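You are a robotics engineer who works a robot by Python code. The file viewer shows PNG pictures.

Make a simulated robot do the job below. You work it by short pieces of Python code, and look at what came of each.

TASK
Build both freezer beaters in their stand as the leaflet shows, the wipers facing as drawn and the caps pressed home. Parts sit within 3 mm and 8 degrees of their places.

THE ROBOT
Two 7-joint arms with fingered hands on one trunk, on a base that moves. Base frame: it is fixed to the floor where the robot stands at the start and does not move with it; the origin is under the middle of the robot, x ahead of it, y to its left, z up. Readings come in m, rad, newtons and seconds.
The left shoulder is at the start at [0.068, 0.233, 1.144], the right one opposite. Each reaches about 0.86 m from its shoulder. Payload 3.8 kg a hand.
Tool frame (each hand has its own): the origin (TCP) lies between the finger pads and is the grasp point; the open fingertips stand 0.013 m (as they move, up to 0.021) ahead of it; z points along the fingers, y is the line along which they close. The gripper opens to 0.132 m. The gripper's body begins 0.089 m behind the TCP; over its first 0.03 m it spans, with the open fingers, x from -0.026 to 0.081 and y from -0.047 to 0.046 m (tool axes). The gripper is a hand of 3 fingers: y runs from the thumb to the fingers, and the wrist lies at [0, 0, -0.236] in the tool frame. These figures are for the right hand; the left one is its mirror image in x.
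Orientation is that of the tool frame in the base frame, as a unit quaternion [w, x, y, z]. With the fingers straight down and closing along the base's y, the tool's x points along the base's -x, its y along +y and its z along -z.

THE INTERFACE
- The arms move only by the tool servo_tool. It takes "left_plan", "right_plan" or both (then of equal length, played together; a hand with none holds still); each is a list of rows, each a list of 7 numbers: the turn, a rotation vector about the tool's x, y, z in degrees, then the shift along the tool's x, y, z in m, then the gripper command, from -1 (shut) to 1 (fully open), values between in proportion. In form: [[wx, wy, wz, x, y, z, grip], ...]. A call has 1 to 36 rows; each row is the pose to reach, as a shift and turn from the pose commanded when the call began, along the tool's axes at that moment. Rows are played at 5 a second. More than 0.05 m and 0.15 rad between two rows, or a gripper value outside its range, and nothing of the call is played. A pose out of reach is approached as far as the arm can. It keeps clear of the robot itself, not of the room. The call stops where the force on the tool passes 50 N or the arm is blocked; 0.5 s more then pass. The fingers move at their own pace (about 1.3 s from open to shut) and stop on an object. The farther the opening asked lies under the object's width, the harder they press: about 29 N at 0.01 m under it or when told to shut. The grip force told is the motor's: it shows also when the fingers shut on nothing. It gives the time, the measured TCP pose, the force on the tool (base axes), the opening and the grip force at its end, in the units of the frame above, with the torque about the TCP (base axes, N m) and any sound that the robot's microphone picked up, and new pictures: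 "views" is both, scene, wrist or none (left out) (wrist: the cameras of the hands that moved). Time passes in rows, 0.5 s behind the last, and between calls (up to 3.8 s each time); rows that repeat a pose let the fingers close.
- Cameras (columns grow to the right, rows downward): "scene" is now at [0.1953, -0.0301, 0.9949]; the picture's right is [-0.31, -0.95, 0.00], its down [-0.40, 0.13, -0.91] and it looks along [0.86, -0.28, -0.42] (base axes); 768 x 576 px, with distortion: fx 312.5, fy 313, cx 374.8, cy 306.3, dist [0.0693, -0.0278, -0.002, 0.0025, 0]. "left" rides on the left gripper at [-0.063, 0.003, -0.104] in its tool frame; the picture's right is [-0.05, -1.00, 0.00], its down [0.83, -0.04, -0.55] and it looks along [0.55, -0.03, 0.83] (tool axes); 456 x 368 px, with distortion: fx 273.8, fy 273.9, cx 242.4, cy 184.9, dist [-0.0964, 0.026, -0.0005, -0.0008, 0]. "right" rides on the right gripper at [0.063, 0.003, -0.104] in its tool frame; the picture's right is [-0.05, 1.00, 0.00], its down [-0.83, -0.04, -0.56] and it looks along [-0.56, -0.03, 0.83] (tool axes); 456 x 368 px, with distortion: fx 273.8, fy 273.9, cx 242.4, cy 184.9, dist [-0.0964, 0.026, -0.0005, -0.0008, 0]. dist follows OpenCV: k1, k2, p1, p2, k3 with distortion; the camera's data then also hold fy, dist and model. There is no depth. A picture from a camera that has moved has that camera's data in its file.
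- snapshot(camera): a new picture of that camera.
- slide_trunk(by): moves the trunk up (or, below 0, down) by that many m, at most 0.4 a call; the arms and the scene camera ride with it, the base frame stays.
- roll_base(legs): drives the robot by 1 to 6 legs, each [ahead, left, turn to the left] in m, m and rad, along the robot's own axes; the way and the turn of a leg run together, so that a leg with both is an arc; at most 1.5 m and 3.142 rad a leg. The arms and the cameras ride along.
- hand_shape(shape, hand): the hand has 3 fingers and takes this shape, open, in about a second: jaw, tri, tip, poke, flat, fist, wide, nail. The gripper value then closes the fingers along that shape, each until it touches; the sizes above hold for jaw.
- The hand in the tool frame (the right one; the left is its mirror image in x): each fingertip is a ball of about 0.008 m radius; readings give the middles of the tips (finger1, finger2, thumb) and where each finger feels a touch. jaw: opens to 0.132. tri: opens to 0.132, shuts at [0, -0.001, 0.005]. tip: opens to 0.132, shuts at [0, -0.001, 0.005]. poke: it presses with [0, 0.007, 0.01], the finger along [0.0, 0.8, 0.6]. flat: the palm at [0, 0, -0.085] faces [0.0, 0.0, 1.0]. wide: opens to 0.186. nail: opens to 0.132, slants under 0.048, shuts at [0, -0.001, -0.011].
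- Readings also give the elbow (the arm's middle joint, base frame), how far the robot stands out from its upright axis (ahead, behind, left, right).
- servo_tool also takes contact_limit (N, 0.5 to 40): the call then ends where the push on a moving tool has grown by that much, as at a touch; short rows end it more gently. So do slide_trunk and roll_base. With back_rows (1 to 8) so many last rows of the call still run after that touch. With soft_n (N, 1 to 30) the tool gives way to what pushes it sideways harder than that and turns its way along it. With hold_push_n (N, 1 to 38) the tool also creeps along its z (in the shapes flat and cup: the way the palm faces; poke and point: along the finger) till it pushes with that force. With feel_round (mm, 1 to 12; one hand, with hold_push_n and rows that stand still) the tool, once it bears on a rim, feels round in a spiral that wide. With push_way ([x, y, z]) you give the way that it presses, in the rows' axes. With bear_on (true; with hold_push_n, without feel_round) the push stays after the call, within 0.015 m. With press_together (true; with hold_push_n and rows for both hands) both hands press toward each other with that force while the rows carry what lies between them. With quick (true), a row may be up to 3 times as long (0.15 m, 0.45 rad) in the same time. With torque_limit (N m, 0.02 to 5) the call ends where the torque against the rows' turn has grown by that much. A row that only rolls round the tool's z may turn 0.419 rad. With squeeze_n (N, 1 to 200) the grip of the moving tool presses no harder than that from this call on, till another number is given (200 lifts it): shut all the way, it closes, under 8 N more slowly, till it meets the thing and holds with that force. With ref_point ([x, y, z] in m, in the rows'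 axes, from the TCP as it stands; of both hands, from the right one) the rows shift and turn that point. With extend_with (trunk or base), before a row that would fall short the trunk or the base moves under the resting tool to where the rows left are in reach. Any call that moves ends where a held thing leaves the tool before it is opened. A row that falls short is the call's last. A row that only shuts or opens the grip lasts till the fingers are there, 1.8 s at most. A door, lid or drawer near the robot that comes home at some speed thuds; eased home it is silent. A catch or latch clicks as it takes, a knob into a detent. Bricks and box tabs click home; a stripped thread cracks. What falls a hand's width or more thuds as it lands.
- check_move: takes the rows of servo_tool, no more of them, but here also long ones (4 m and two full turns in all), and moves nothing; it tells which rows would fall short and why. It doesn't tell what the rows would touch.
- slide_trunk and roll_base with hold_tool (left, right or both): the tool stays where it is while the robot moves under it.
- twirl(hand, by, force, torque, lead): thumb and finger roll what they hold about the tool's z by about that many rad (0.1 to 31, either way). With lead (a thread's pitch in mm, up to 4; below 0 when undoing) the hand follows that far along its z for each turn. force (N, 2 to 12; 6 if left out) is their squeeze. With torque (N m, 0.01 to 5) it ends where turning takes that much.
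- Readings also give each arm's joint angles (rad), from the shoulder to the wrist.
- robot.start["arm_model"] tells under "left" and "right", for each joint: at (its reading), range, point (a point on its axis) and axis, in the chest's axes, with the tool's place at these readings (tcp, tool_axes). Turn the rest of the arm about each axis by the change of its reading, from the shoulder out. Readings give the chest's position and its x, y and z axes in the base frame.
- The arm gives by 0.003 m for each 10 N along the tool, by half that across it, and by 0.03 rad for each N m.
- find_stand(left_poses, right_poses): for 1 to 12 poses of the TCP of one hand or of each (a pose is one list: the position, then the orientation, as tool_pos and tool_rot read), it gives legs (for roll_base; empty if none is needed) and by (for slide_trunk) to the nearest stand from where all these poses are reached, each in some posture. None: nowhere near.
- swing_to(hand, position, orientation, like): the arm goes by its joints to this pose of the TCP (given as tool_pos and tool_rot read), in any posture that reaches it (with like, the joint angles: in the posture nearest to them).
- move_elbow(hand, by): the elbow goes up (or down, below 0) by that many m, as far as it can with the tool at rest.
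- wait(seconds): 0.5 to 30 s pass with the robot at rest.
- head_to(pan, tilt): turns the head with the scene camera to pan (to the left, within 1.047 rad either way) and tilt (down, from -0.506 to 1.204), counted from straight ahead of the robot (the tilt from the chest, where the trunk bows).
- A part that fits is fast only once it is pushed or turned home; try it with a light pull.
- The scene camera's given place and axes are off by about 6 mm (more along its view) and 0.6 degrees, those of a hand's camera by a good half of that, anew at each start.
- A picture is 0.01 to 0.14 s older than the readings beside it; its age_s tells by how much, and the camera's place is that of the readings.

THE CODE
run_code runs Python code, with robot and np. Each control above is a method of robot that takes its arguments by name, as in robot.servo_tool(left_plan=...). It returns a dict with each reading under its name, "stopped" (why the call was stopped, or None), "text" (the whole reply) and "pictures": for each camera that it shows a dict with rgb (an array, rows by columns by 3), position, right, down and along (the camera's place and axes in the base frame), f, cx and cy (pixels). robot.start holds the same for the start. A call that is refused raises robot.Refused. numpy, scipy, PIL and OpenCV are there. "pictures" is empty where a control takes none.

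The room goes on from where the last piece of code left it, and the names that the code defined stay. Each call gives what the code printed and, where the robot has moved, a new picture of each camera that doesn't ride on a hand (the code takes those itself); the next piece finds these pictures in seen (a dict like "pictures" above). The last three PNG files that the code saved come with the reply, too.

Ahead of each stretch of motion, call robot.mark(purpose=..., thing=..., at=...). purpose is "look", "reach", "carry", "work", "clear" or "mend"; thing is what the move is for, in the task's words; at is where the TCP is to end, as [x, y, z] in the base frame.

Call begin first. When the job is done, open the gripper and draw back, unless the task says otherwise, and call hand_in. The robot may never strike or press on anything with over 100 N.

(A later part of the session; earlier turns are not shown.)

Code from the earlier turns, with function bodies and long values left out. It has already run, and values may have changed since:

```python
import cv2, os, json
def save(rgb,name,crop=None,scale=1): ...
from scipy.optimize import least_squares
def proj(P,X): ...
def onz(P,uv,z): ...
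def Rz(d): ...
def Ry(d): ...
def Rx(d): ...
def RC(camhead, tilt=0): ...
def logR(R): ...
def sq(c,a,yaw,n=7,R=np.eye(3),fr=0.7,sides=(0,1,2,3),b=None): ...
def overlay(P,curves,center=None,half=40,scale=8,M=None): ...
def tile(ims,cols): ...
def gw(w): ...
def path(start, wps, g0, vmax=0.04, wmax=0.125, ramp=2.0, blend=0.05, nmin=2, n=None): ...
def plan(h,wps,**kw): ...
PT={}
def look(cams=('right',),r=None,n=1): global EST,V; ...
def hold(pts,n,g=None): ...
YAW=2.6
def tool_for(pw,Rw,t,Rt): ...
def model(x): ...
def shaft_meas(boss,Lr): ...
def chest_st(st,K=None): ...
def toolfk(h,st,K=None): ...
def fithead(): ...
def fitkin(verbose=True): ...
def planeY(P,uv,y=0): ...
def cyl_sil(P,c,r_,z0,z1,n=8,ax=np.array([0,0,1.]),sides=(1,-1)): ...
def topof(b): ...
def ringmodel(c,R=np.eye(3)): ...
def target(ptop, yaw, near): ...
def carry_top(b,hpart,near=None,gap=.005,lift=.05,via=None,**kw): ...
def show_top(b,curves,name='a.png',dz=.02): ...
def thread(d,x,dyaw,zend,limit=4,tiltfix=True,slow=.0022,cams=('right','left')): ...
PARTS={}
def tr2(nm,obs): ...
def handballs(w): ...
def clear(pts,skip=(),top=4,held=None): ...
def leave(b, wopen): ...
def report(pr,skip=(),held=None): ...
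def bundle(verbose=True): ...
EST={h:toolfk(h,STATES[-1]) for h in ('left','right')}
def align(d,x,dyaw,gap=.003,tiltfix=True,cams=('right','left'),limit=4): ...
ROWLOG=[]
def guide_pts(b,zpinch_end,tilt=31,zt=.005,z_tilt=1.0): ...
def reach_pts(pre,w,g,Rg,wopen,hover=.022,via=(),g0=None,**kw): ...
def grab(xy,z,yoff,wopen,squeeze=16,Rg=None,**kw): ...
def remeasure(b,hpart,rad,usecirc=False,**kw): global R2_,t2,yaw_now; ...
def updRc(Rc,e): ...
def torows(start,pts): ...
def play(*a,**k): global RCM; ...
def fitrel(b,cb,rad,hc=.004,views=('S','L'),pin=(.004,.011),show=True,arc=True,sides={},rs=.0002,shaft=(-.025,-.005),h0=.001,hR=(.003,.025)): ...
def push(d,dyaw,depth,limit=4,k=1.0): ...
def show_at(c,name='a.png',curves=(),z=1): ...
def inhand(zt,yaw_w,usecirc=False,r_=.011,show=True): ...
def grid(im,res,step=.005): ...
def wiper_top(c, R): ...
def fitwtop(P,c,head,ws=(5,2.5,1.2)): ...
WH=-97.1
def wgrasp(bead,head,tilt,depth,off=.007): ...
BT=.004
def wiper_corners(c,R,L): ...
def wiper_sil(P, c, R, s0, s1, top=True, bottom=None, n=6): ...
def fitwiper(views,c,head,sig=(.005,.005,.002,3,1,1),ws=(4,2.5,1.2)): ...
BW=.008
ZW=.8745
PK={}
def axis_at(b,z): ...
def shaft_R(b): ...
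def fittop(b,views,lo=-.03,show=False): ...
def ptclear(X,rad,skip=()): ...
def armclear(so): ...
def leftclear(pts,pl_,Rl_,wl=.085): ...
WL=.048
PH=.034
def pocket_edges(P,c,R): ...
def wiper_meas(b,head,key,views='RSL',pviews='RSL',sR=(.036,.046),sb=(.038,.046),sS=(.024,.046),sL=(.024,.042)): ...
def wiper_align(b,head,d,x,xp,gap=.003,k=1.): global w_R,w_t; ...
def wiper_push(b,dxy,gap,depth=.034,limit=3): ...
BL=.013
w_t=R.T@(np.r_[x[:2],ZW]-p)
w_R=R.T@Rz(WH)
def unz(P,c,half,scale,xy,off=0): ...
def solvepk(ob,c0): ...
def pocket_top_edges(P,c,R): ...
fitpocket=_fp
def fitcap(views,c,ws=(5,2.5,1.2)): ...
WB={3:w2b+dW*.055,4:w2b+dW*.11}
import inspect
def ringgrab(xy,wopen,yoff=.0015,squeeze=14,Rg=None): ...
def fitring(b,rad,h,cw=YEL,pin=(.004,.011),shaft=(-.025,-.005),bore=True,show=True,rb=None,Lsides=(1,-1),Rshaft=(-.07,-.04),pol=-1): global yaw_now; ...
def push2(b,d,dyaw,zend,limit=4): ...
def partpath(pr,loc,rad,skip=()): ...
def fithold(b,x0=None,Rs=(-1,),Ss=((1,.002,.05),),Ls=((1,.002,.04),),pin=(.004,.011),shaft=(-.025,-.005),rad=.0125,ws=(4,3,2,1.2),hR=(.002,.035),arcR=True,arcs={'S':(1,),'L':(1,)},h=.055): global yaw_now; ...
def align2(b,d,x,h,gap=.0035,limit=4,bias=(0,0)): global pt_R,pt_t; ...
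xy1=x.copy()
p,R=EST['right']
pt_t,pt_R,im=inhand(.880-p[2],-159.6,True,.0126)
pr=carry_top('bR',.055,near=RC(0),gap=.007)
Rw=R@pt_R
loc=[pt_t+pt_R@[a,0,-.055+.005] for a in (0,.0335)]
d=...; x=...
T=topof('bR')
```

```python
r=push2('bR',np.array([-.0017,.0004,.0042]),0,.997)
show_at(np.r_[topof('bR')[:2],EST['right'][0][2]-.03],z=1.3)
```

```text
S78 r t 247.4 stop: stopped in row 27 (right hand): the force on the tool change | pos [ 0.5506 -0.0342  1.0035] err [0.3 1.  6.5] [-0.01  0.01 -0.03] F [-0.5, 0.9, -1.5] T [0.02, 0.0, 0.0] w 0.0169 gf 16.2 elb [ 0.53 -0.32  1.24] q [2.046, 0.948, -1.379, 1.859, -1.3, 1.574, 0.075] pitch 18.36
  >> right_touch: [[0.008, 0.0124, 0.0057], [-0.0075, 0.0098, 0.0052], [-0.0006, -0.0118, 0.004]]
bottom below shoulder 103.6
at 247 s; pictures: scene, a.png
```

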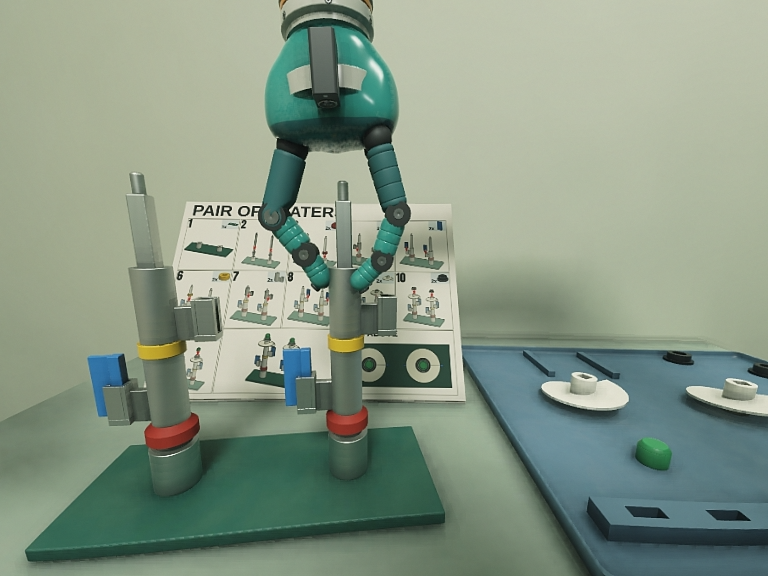

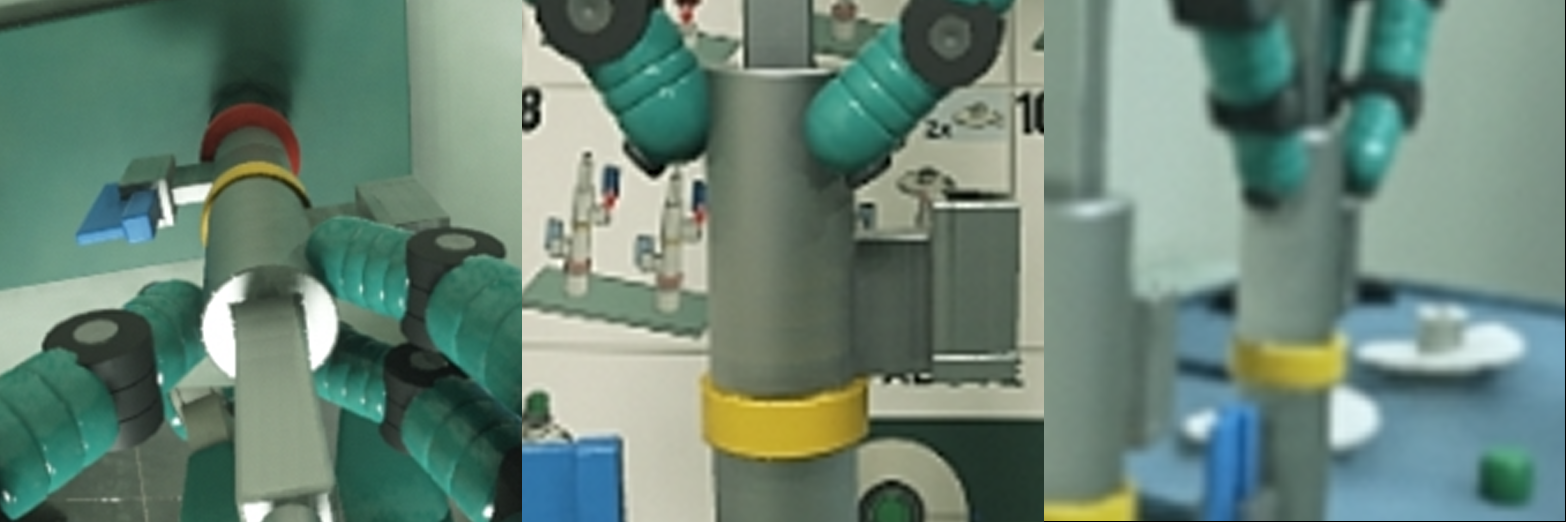

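```python
PARTS['UhR']=(axis_at('bR',.98)[:2],.013,1.007,0);PARTS['UpR']=(axis_at('bR',.98)[:2]+Rz(YAW)[:2,:2]@[0,-.0335],.010,.986,.95)
print(WB,ZW,WH)
for i,L_ in list(enumerate(ROWLOG))[16:29]:
    p_,R_,g_=L_['pts'][-1]
    print(i,len(L_['pts']),np.round(p_,4),'H',round(np.degrees(np.arctan2(R_[1,0],R_[0,0]))),'tilt',round(np.degrees(np.arccos(np.clip(-R_[2,2],-1,1)))),'g',round((g_+1)*.066,3),L_['kw'],(L_['stopped'] or '')[:20])
pre,w=leave('bR',.036)
g,Rg=wgrasp(np.r_[WB[3][:2],ZW],WH,6,.008,.0068)
pr=reach_pts(pre,w,g,Rg,.022,hover=.026);report(pr,skip=('w3_0','w3_1','w3_2'))
print(w_t,np.round(w_R,3),g)
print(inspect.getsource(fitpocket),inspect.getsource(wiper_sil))
```

```text
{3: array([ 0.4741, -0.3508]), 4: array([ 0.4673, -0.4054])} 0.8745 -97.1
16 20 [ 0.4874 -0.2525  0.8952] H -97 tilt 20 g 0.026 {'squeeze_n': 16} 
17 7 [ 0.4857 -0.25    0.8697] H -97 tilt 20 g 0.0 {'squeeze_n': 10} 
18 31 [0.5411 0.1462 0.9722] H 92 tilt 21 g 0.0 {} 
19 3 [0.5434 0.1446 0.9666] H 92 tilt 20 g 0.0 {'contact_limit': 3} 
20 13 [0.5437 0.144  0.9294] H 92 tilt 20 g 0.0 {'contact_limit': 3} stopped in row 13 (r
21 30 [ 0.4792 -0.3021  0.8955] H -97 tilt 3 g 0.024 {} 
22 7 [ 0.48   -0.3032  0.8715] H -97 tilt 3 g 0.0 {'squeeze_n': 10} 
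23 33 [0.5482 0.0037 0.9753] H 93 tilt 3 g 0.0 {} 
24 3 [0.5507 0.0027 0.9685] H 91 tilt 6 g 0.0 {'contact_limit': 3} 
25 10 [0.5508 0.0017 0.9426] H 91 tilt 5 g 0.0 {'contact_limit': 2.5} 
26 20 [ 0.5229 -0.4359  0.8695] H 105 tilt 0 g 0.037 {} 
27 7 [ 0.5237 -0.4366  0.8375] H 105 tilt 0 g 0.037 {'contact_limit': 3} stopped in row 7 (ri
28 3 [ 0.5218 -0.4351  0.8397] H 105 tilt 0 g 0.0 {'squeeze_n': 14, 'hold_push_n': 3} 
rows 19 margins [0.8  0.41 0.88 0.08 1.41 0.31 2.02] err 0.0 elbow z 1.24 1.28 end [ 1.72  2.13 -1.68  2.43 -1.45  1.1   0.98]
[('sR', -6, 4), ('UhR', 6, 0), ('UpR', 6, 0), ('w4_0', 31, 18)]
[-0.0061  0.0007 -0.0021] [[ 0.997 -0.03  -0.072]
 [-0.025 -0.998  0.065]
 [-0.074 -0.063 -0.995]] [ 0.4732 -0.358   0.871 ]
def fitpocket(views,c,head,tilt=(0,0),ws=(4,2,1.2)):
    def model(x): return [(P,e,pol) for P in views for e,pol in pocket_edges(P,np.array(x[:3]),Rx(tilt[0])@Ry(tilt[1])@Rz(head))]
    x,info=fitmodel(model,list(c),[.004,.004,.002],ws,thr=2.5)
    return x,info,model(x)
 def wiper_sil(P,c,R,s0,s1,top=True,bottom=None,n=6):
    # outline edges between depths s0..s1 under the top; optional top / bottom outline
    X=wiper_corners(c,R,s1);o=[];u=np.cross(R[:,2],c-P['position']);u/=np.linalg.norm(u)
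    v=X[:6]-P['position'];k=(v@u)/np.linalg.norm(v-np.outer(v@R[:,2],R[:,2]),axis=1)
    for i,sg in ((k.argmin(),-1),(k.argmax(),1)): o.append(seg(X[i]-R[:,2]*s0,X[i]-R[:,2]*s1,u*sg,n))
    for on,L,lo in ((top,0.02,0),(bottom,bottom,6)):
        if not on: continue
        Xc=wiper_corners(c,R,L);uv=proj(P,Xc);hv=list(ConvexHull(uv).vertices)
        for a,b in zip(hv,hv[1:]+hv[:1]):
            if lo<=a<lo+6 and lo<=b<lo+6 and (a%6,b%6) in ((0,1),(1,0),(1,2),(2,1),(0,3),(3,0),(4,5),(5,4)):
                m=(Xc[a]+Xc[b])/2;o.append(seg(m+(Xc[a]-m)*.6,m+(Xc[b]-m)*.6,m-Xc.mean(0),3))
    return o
at 247 s; pictures: none, as the robot has not moved
```

```python
p,R=EST['right']
w=[(np.r_[p[:2],1.06],R,None),(np.r_[p[:2],1.115],R,None),(np.r_[p[0]-.01,p[1]-.08,1.10],RC(-15),None)]
pr=reach_pts(pre,w,g,Rg,.022,hover=.026);report(pr,skip=('w3_0','w3_1','w3_2'))
cl=clear(pr,('w3_0','w3_1','w3_2'))
if cl[0][1]>=2:
    robot.mark(purpose='reach',thing='wiper',at=[float(v) for v in g])
    r=play(pr,cams=('right','left'))
    xw,iw,ims=fitwiper([(V['R'],.002,.03,True,None)],np.r_[WB[3],ZW],WH,sig=(.005,.005,.0003,3,.5,.5));print(xw,iw)
    save(tile([ims[0],V['R']['rgb']],2),'a.png',scale=1.5)
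    for b in ('bL','bR'): fittop(b,[V['S'],V['L']])
```

```text
rows 20 margins [0.77 0.41 0.89 0.08 1.41 0.26 2.02] err 0.0 elbow z 1.24 1.29 end [ 1.71  2.13 -1.68  2.43 -1.45  1.1   0.98]
[('UhR', 6, 0), ('UpR', 6, 0), ('sR', 12, 0), ('w4_0', 31, 19)]
S79 r t 252.6 stop:  | pos [ 0.4738 -0.3588  0.8971] err [ 0.6 -0.8  0.1] [ 0.05  0.03 -0.23] F [0.2, -0.3, -0.1] T [0.01, 0.01, -0.01] w 0.0228 gf 0.0 elb [ 0.27 -0.57  1.25] q [1.679, 2.135, -1.649, 2.429, -1.445, 1.089, 0.983] pitch 18.4
[  0.4745  -0.3517   0.8739 -98.22     0.205    1.0249] (0.42, 19, 21)
bL top [0.5452 0.103 ] off boss mm [ 0.7 -0.7] (0.36, 64, 64)
bR top [ 0.5513 -0.0365] off boss mm [ 0.5 -0.1] (0.16, 63, 64)
at 253 s; pictures: scene, a.png
```

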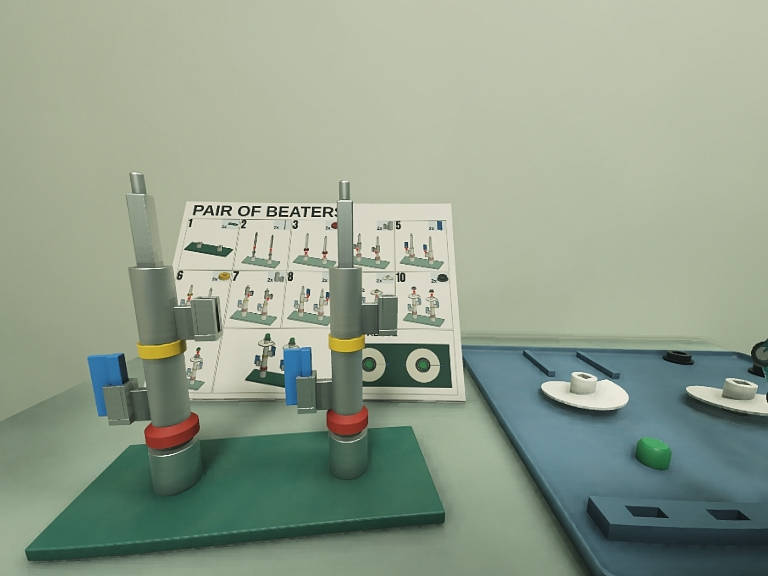

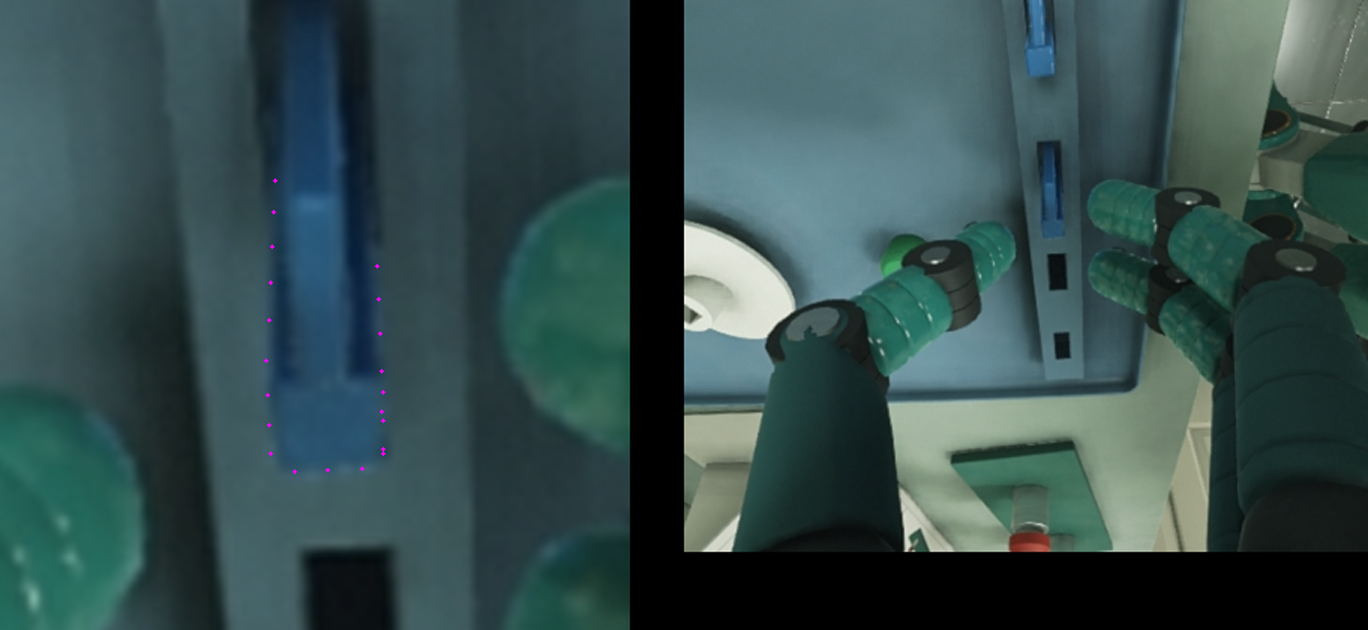

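```python
bead=np.array([.4744,-.3514,ZW])
g,Rg=wgrasp(bead,-97.3,6,.008,.0068)
pts=plan('right',[(g+[0,0,.008],Rg,gw(.022)),(g,Rg,gw(.022))],vmax=.012,blend=.006,ramp=1.5)
r=play(hold(hold(pts,1),2,-1),squeeze_n=10,cams=('right','left'))
p,R=EST['right']
xw,iw,ims=fitwiper([(V['R'],.0,.004,True,None)],bead,WH,sig=(.003,.003,.0003,3,.5,.5));print(xw,iw,R.T@(xw[:3]-p))
save(tile([ims[0],overlay(V['R'],[],center=proj(V['R'],bead-[0,0,.015])[0],half=70,scale=3)],2),'a.png',scale=1.5)
ims=[]
for b,k in (('bL','uL'),('bR','uR')):
    c=axis_at(b,.9865)+Rz(YAW)@[0,-.0335,0]
    xp,ip,mp=fitpocket([V['S'],V['L']],c,-87.4,np.degrees(logR(shaft_R(b)))[:2]);print(k,c,xp,ip);PK[k]=xp
    ims+=[overlay(V[v],[m[1][0] for m in mp if m[0] is V[v]],center=proj(V[v],c)[0],half=28,scale=8)[::d_,::d_] for v,d_ in (('S',1),('L',-1))]
save(tile(ims,4),'b.png')
```

```text
S80 r t 255.1 stop:  | pos [ 0.4733 -0.3573  0.8706] err [-0.2  1.3 -0.4] [ 0.11 -0.01  0.1 ] F [-0.1, -0.4, -0.4] T [0.0, -0.03, 0.02] w 0.0037 gf 9.9 elb [ 0.29 -0.57  1.24] q [1.621, 2.089, -1.693, 2.424, -1.527, 1.005, 1.018] pitch 18.4
  >> right_mean force: [0.1, -0.05, 0.37] | right_touch: [[0.0117, 0.0016, 0.0041], [-0.011, 0.0035, 0.0047], [-0.0038, -0.0036, 0.0037]]
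[  0.475   -0.3494   0.8737 -88.1089   0.013    0.082 ] (0.29, 12, 18) [-0.0084 -0.0007 -0.0022]
uL [0.5465 0.0698 0.9865] [0.5469 0.0715 0.9874] (0.26, 16, 16)
uR [ 0.5526 -0.0699  0.9865] [ 0.5533 -0.0696  0.987 ] (0.15, 16, 16)
at 255 s; pictures: scene, a.png, b.png
```

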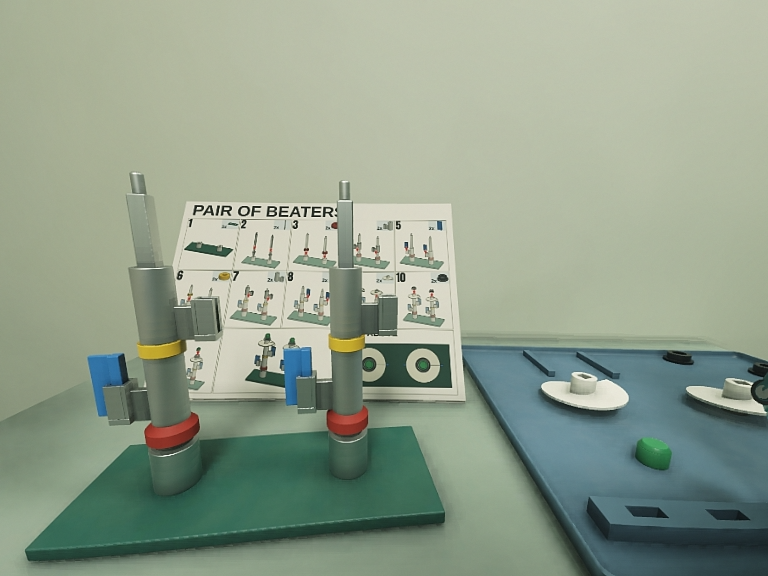

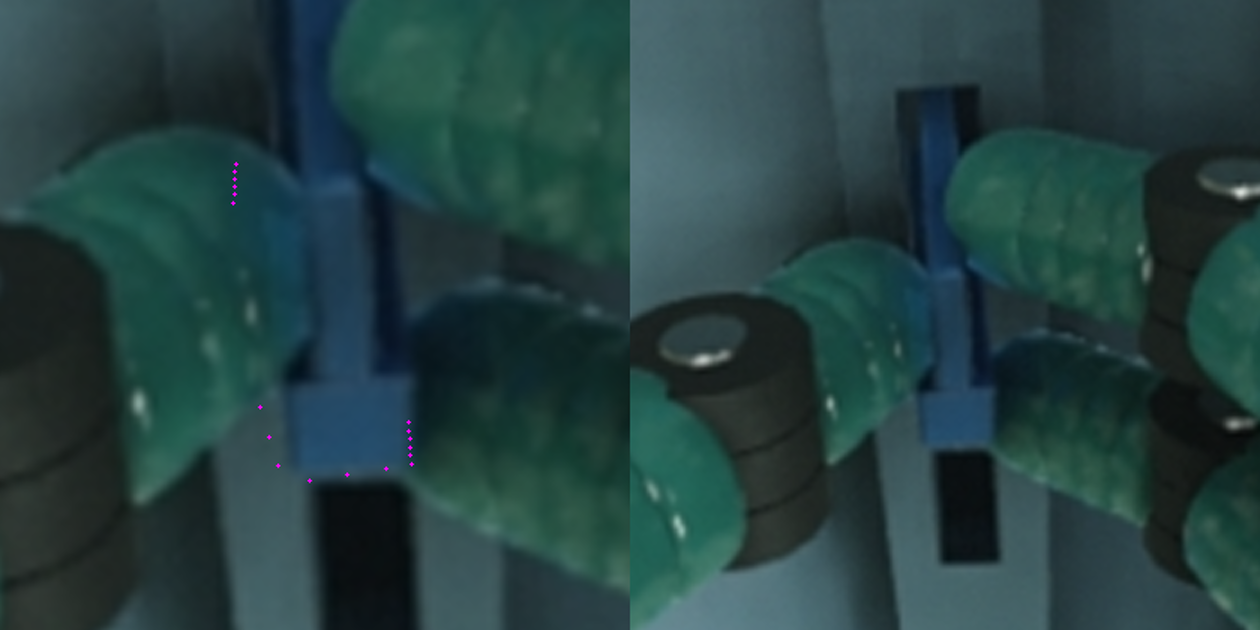

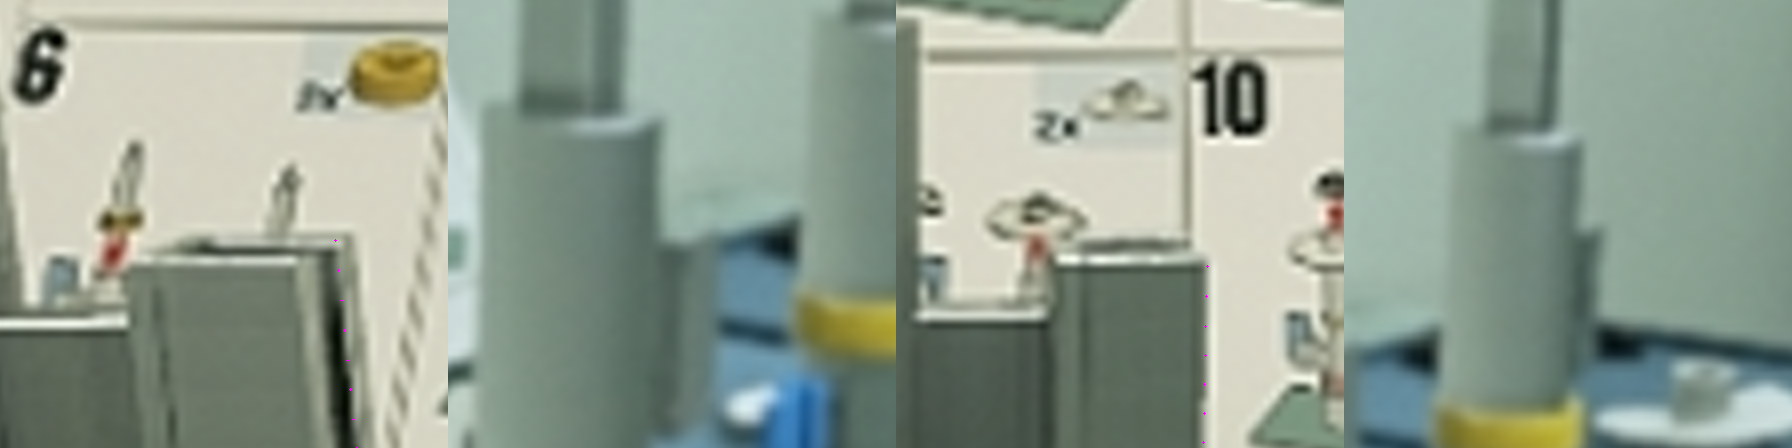

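```python
p,R=EST['right']
uv=unz(V['R'],bead,42,5,(352/1.5,424/1.5)) if False else None
c_=onz(V['R'],proj(V['R'],bead)[0],ZW)
# spine top by its bright face in the hand picture
im=overlay(V['R'],[sq(bead,.0075,-97.3)[0]],center=proj(V['R'],bead)[0],half=30,scale=10);save(im,'a.png')
w_t=R.T@(bead-p);w_R=R.T@Rz(-97.3);print(w_t)
PK['uL']=np.array([.5465,.0698,.9872]);PK['uR']=np.array([.5528,-.0697,.9870])
for k in ('w3_0','w3_1','w3_2'):PARTS.pop(k)
Rw=shaft_R('bL')@Rz(-87.4);pe,Re=tool_for(PK['uL']+Rw[:,2]*(WL+.008),Rw,w_t,w_R)
w=[(p+[0,0,.045],R,-1),([.50,-.17,1.04],None,-1),([.487,-.03,pe[2]+.012],Re,-1),([.505,pe[1]-.003,pe[2]+.012],Re,-1),(pe+[0,0,.006],Re,-1),(pe,Re,-1)]
pr=path((p,R),w,-1,blend=.035,vmax=.04);so=report(pr,held=.006)
loc=[w_t+w_R@[a,0,-z] for a in (0,.014) for z in (.0,.024,.044)];print(partpath(pr,loc,.005),armclear(so),pe)
print([np.round(a[0],3) for a in pr[:5]])
```

```text
[-0.0064 -0.0003 -0.0032]
rows 16 margins [0.8  0.43 0.89 0.06 1.37 0.52 1.31] err 0.0 elbow z 1.24 1.27 end [ 2.14  0.77 -1.37  1.64 -1.23  1.48  1.54]
[('sL', 14, 15), ('sR', 17, 10), ('UhL', 25, 15), ('w4_0', 25, 0)]
[('UpL', 9, 80), ('UhL', 15, 80), ('sL', 22, 80)] [('sR', 148, 15), ('sL', 161, 15), ('w4_0', 191, 0)] [0.5466 0.0636 1.0393]
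[array([ 0.473, -0.357,  0.88 ]), array([ 0.474, -0.354,  0.909]), array([ 0.478, -0.327,  0.936]), array([ 0.482, -0.296,  0.957]), array([ 0.487, -0.264,  0.978])]
at 255 s; pictures: a.png
```

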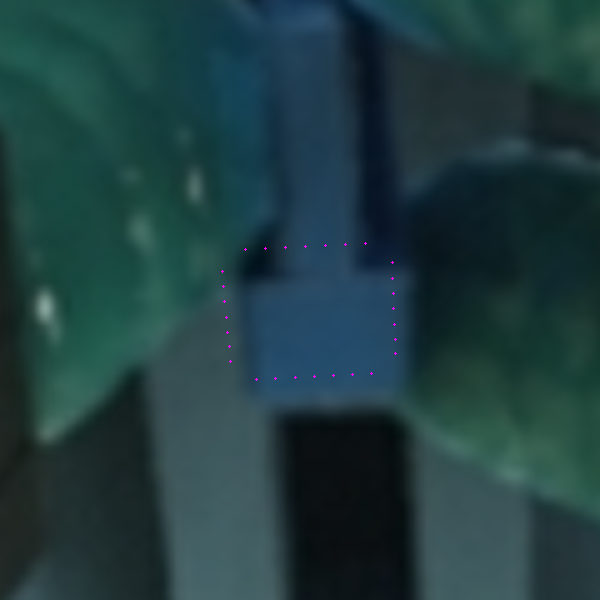

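```python
w_t=np.array([-.0078,.0005,-.0032]);pe,Re=tool_for(PK['uL']+Rw[:,2]*(WL+.008),Rw,w_t,w_R)
w=[(p+[0,0,.055],R,-1),([.50,-.17,1.04],None,-1),([.485,-.03,pe[2]+.012],Re,-1),([.503,pe[1]-.003,pe[2]+.012],Re,-1),(pe+[0,0,.006],Re,-1),(pe,Re,-1)]
pr=path((p,R),w,-1,blend=.03,vmax=.036,ramp=3);so=report(pr,held=.006)
robot.mark(purpose='carry',thing='wiper',at=[float(pe[0]),float(pe[1]),1.003])
r=play(pr,cams=('right','left'))
d,x,xp=wiper_meas('bL',-87.4,'uL',views='RS',pviews='RS')
show_at(PK['uL']+[0,0,.005],'b.png',z=.6)
```

```text
rows 19 margins [0.8  0.42 0.88 0.06 1.35 0.52 1.31] err 0.0 elbow z 1.24 1.27 end [ 2.13  0.77 -1.36  1.64 -1.24  1.48  1.54]
[('sL', 15, 18), ('sR', 17, 12), ('rack10', 24, 0), ('rack11', 24, 0)]
S81 r t 259.3 stop:  | pos [0.5462 0.0595 1.0381] err [-1.4 -2.7 -1.1] [-0.29  0.02 -0.11] F [-1.0, -0.8, 0.5] T [0.0, -0.01, 0.03] w 0.0032 gf 6.7 elb [ 0.52 -0.26  1.27] q [2.155, 0.78, -1.393, 1.655, -1.218, 1.464, 1.543] pitch 18.5
  >> right_touch: [[0.0114, 0.0009, 0.0051], [-0.0102, 0.004, 0.0045], [-0.0027, -0.0044, 0.0041]]
pocket [0.5471 0.0698 0.9872] (0.3, 34, 46) | wiper-pocket mm [ 2.5  -1.98  6.77] head -94.2 tilt [ 1.1 -4.7] want [0.2 0.2] (0.33, 45, 57)
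at 259 s; pictures: scene, a.png, b.png
```

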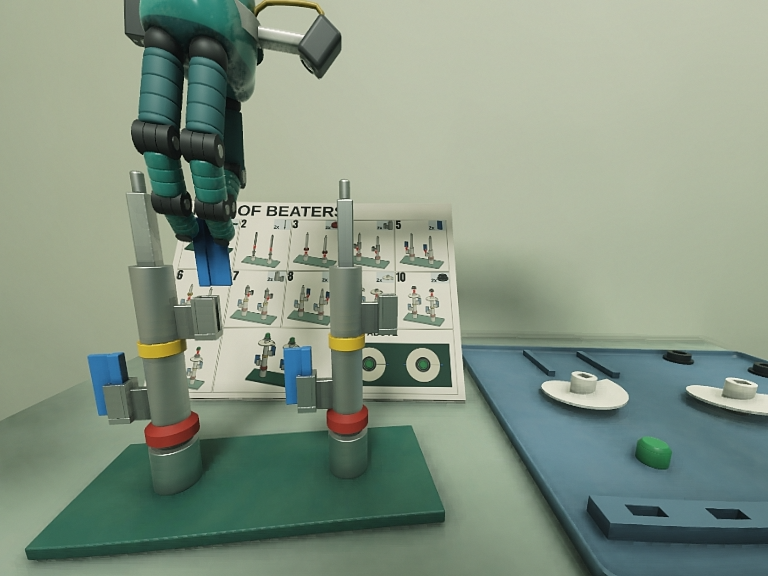

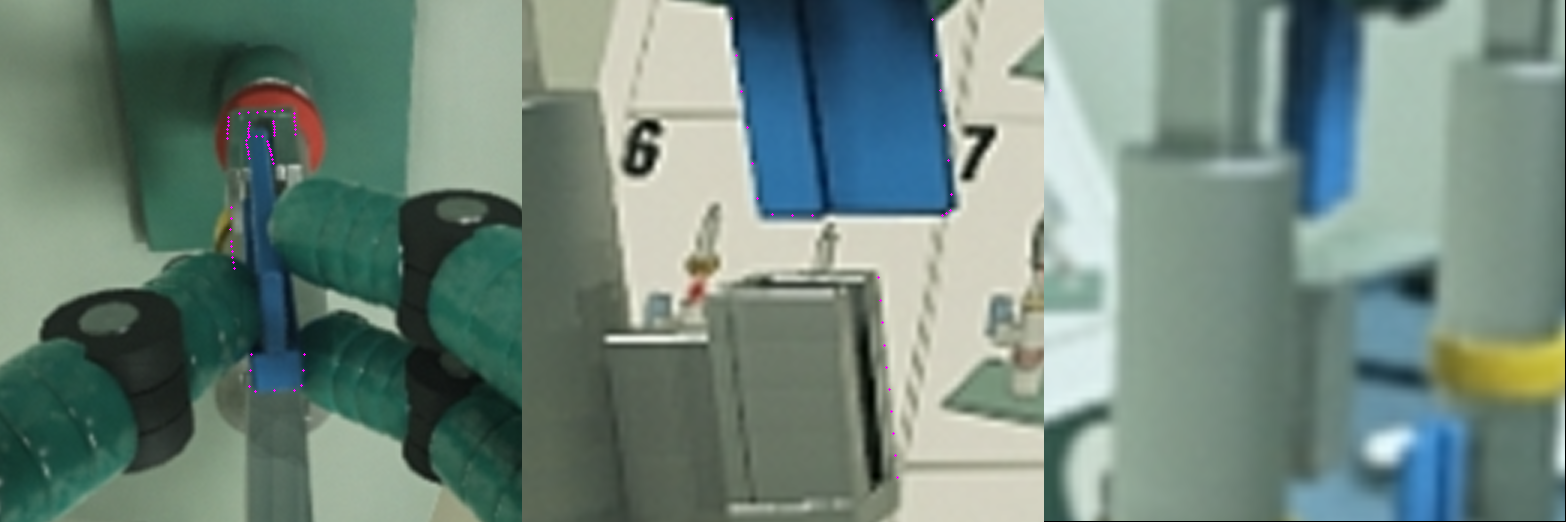

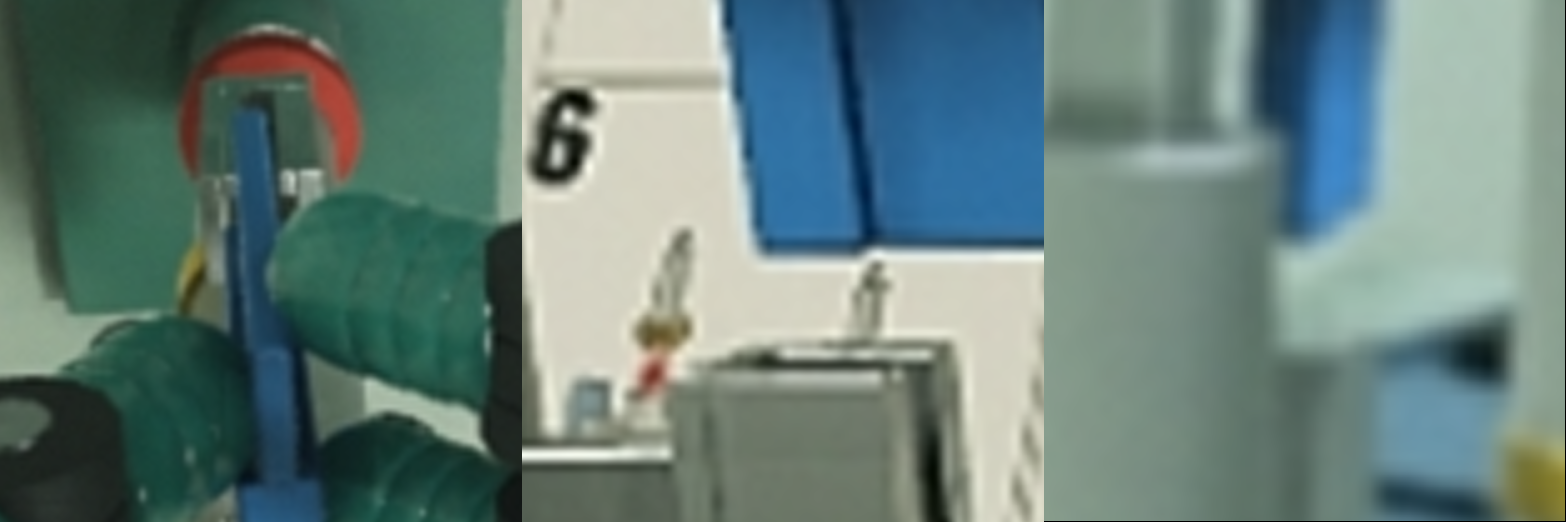

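```python
def bright(im,g=.6): return (255*(im/255.)**g).astype(np.uint8)
def grid(im,step=100):
    im=im.copy()
    for x_ in range(0,im.shape[1],step): cv2.line(im,(x_,0),(x_,8),(255,255,0),1);cv2.putText(im,str(x_),(x_+2,20),0,.4,(255,255,0),1)
    for y_ in range(0,im.shape[0],step): cv2.line(im,(0,y_),(8,y_),(255,255,0),1);cv2.putText(im,str(y_),(10,y_+5),0,.4,(255,255,0),1)
    return im
cR=PK['uL']+[0,0,.018]
imR=bright(overlay(V['R'],[],center=proj(V['R'],cR)[0],half=(30,56),scale=9))
imS=overlay(V['S'],[],center=proj(V['S'],PK['uL']+[0,0,-.002])[0],half=(40,56),scale=9)
save(grid(tile([imR,imS],2)),'a.png');print(imR.shape,imS.shape,BW,BL,BT,PH)
```

```text
(1008, 540, 3) (1008, 720, 3) 0.008 0.013 0.004 0.034
at 259 s; pictures: a.png
```

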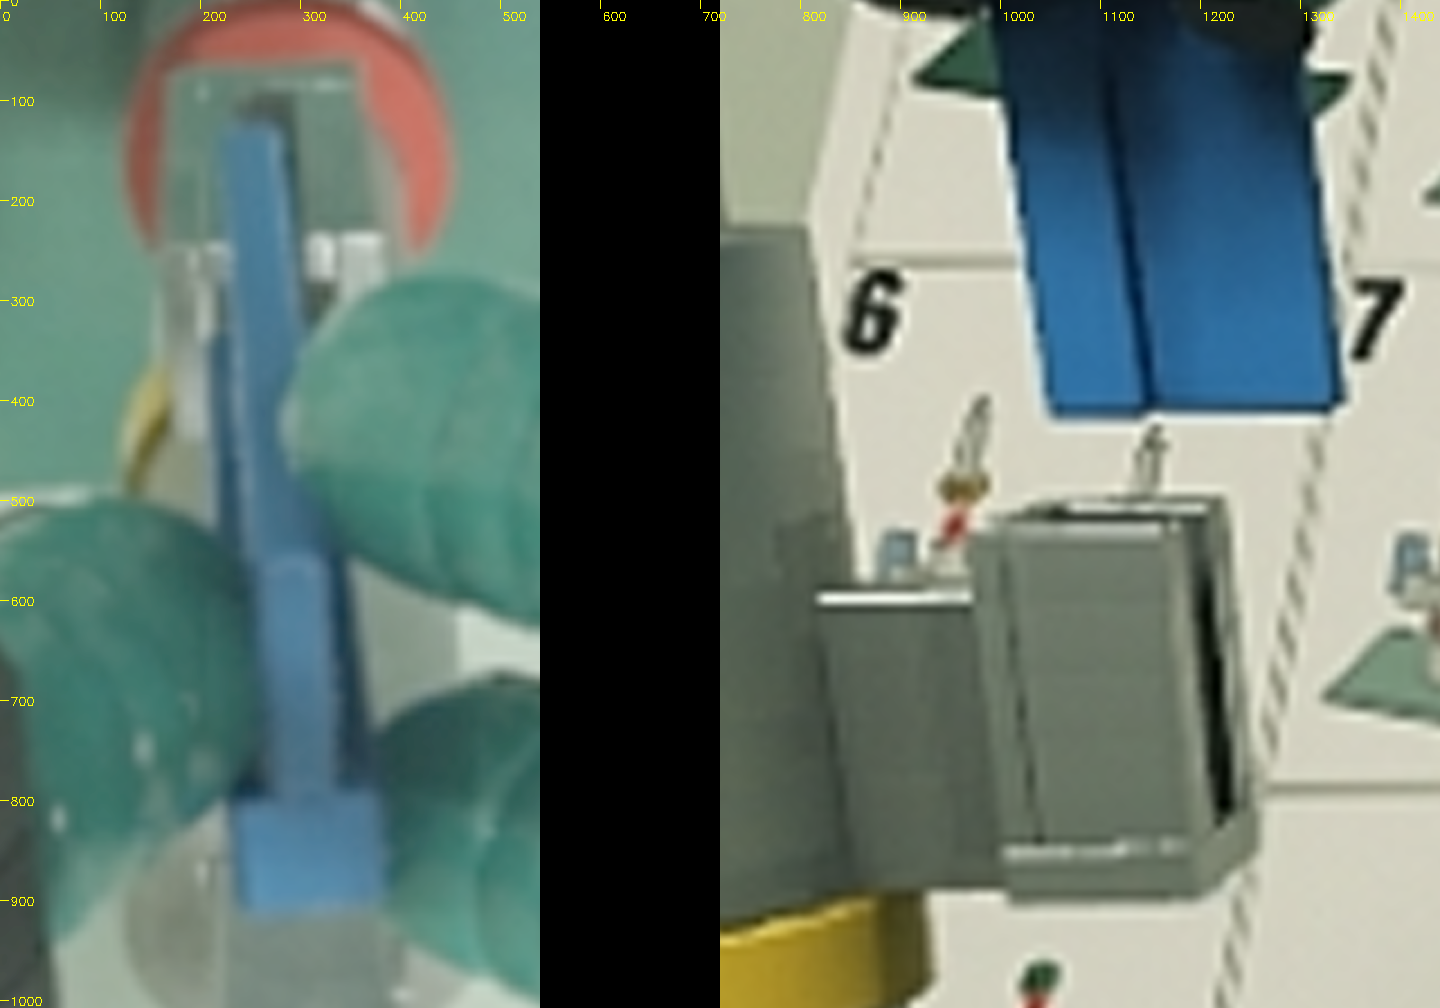

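```python
def posefit(obs,c0,head,tl=(0,0),sig=(.005,.005,.005,5,5,5)):
    x0=np.array([*c0,head,*tl]);sig=np.array(sig)
    def f(z):
        x=x0+z*sig;R_=Rx(x[4])@Ry(x[5])@Rz(x[3])
        return np.r_[np.concatenate([(proj(P,x[:3]+R_@np.array(l)*1e-3)[0]-uv)/.4 for P,uv,l in obs]),z]
    o=least_squares(f,np.zeros(6),loss='soft_l1');x=x0+o.x*sig
    print(np.round(x,4),'res px',np.round(o.fun[:-6]*.4,1));return x
uR=lambda xy:unz(V['R'],cR,(30,56),9,xy);uS=lambda xy:unz(V['S'],PK['uL']+[0,0,-.002],(40,56),9,xy,720)
ow=[(V['R'],uR(a),l) for a,l in (((238,912),(-4,4,48)),((385,903),(-4,-4,48)),((229,803),(4,4,48)),((380,792),(4,-4,48)),((258,560),(17,2,48)),((330,555),(17,-2,48)),((226,126),(17,2,0)),((278,122),(17,-2,0)),((208,330),(4,4,0)))]
ow+=[(V['S'],uS(a),l) for a,l in (((1053,418),(-4,-4,0)),((1143,416),(4,-4,0)),((1332,412),(17,-2,0)),((1346,403),(17,2,0)))]
x=posefit(ow,x[:3],-87.4)
op=[(V['R'],uR(a),l) for a,l in (((168,68),(7.5,7.5,-34)),((356,62),(7.5,-7.5,-34)),((160,246),(7.5,7.5,0)),((385,234),(7.5,-7.5,0)))]
op+=[(V['S'],uS(a),l) for a,l in (((972,530),(-7.5,-7.5,0)),((1168,528),(7.5,-7.5,0)),((1222,498),(7.5,7.5,0)),((1008,905),(-7.5,-7.5,-34)),((1196,900),(7.5,-7.5,-34)),((1258,852),(7.5,7.5,-34)))]
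xq=posefit(op,PK['uL'],-87.4,sig=(.005,.005,.005,2,.7,.7));print(np.round((x[:3]-xq[:3])*1e3,2))
```

```text
[  0.547    0.0667   0.9938 -87.6793  -0.1365  -1.6295] res px [-0.5  0.   0.6 -0.1 -0.6 -1.5  0.7 -1.4 -1.1  0.5  0.6  0.4 -0.2  0.9  1.3  0.9 -0.1 -0.4 -0.3 -0.   1.4  0.1 -0.  -0.1  0.2  0. ]
[  0.5466   0.0686   0.9857 -87.7398   2.0853  -0.8878] res px [-0.3  0.2  0.2 -0.4 -0.   0.3 -0.   0.1 -0.4 -1.   0.  -0.3  1.7 -0.7 -0.4  1.8  0.2  2.4  0.6  1.5]
[ 0.45 -1.87  8.07]
at 259 s; pictures: none, as the robot has not moved
```

```python
x[4]=0.;x[5]=-1.3;xp=np.r_[xq[:2],.9865];d=x[:3]-xp
r=wiper_align('bL',-87.4,d,x,xp,gap=.003)
imR=bright(overlay(V['R'],[],center=proj(V['R'],cR)[0],half=(30,56),scale=9))
imS=overlay(V['S'],[],center=proj(V['S'],PK['uL']+[0,0,-.002])[0],half=(40,56),scale=9)
save(grid(tile([imR,imS],2)),'a.png')
```

```text
S82 r t 260.3 stop:  | pos [0.5474 0.0623 1.0344] err [0.4 1.  0.6] [-0.01 -0.17  0.04] F [-1.0, 0.3, 0.0] T [-0.03, -0.03, -0.02] w 0.0032 gf 7.7 elb [ 0.53 -0.26  1.26] q [2.142, 0.77, -1.391, 1.63, -1.206, 1.464, 1.52] pitch 18.5
  >> right_touch: [[0.011, 0.0014, 0.0047], [-0.0105, 0.0041, 0.0048], [-0.0032, -0.0037, 0.0031]]
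at 260 s; pictures: scene, a.png
```

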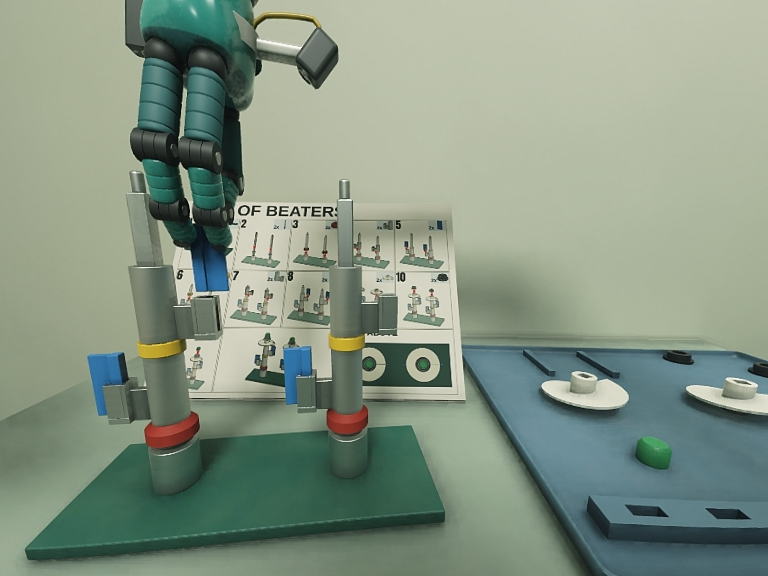

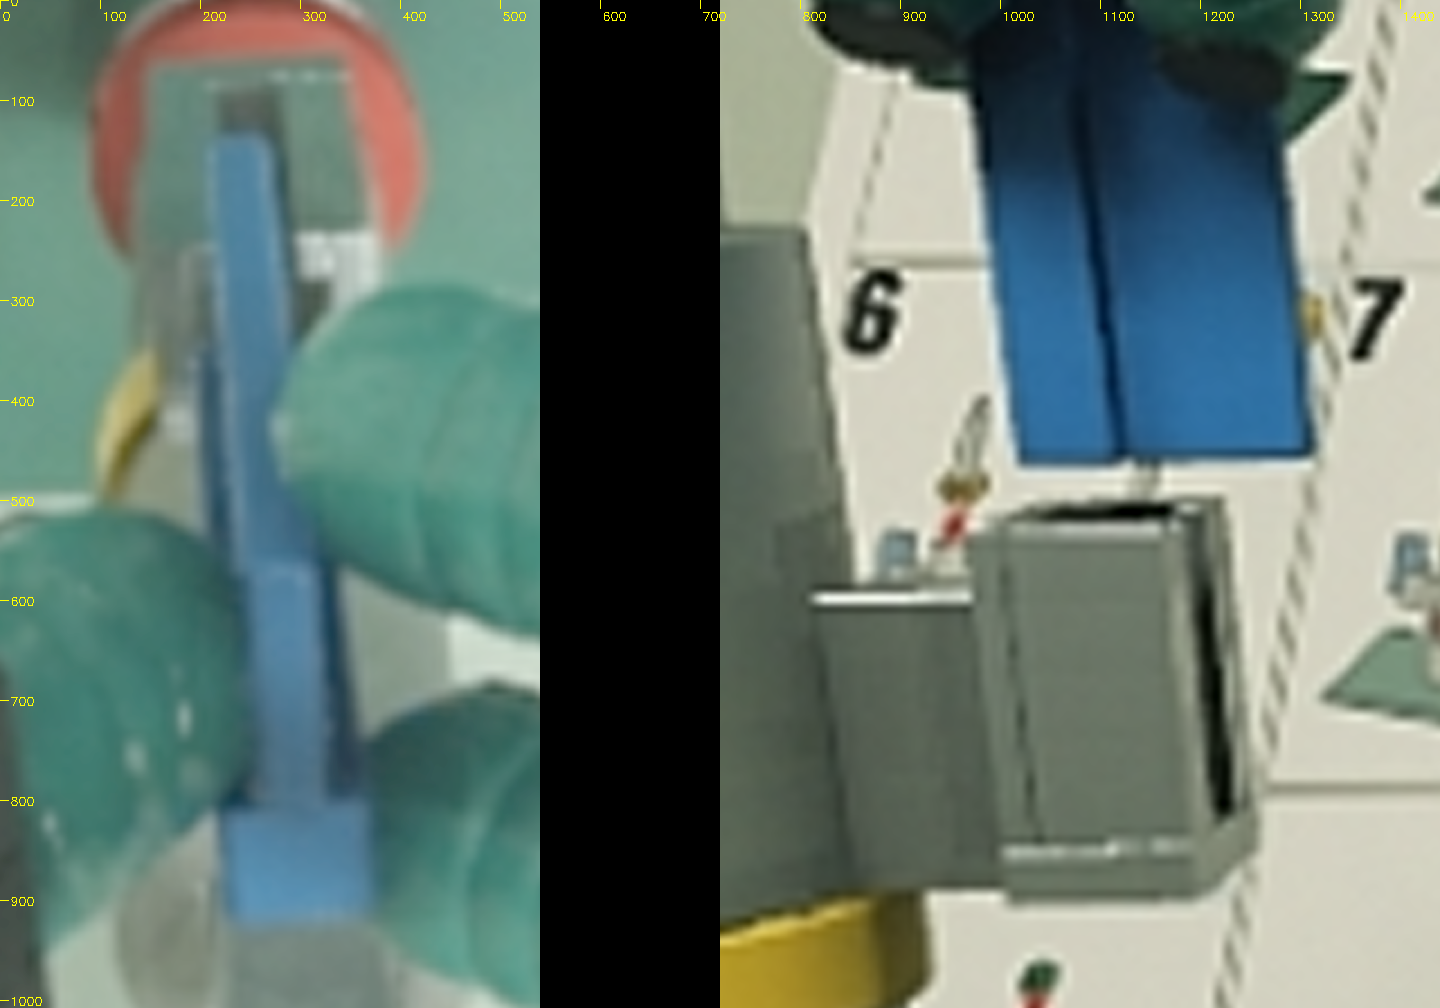

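```python
ow=[(V['R'],uR(a),l) for a,l in (((228,925),(-3.75,3.75,48)),((373,916),(-3.75,-3.75,48)),((219,814),(3.75,3.75,48)),((367,804),(3.75,-3.75,48)),((247,568),(17,2,48)),((317,563),(17,-2,48)),((210,138),(17,2,0)),((266,134),(17,-2,0)),((197,350),(3.75,3.75,0)))]
ow+=[(V['S'],uS(a),l) for a,l in (((1018,466),(-3.75,-3.75,0)),((1112,464),(3.75,-3.75,0)),((1300,459),(17,-2,0)),((1313,454),(17,2,0)))]
x=posefit(ow,xp+[0,0,.004],-87.4)
op=[(V['R'],uR(a),l) for a,l in (((150,66),(7.5,7.5,-31.5)),((345,56),(7.5,-7.5,-31.5)),((132,246),(7.5,7.5,0)),((381,232),(7.5,-7.5,0)))]
op+=[(V['S'],uS(a),l) for a,l in (((972,530),(-7.5,-7.5,0)),((1168,528),(7.5,-7.5,0)),((1222,498),(7.5,7.5,0)),((1008,905),(-7.5,-7.5,-31.5)),((1196,900),(7.5,-7.5,-31.5)),((1258,852),(7.5,7.5,-31.5)))]
xq=posefit(op,PK['uL'],-87.4,sig=(.005,.005,.005,2,.7,.7));print(np.round((x[:3]-xq[:3])*1e3,2))
```

```text
[  0.5475   0.0702   0.9897 -87.0668   0.0096  -0.6016] res px [-0.  -0.3  0.1 -0.5 -0.2 -0.7  0.2 -0.8 -1.4  1.4  0.5  1.3 -0.2  1.3  0.8  1.3 -0.1 -0.6  0.1 -0.1  0.6  0.  -0.4 -0.  -0.1 -0.3]
[  0.547    0.0692   0.9849 -86.7364   0.7161   0.6009] res px [-0.2  0.1  0.2 -0.3  0.9  0.2 -1.1 -0.1 -0.7 -0.  -0.2  0.2  1.1  0.2 -0.5 -0.1  0.3 -0.   0.4 -0.3]
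[0.51 1.02 4.79]
at 260 s; pictures: none, as the robot has not moved
```

```python
r=wiper_push('bL',[-.0004,-.0007],.0042,depth=.031,limit=3)
show_at(PK['uL']+[0,0,.0],'b.png',z=.9)
```

```text
S83 r t 263.4 stop: stopped in row 12 (right hand): the force on the tool change | pos [0.5471 0.0622 1.002 ] err [0.2 0.5 2.8] [ 0.03 -0.04 -0.02] F [0.7, -0.9, 0.4] T [0.03, -0.01, -0.03] w 0.0038 gf 8.5 elb [ 0.53 -0.26  1.24] q [2.093, 0.763, -1.415, 1.665, -1.257, 1.412, 1.539] pitch 18.5
  >> right_touch: [[0.0109, 0.0006, 0.0041], [-0.0113, 0.0029, 0.0048], [-0.003, -0.0051, 0.0032]]
in by 28.2
at 263 s; pictures: scene, b.png
```

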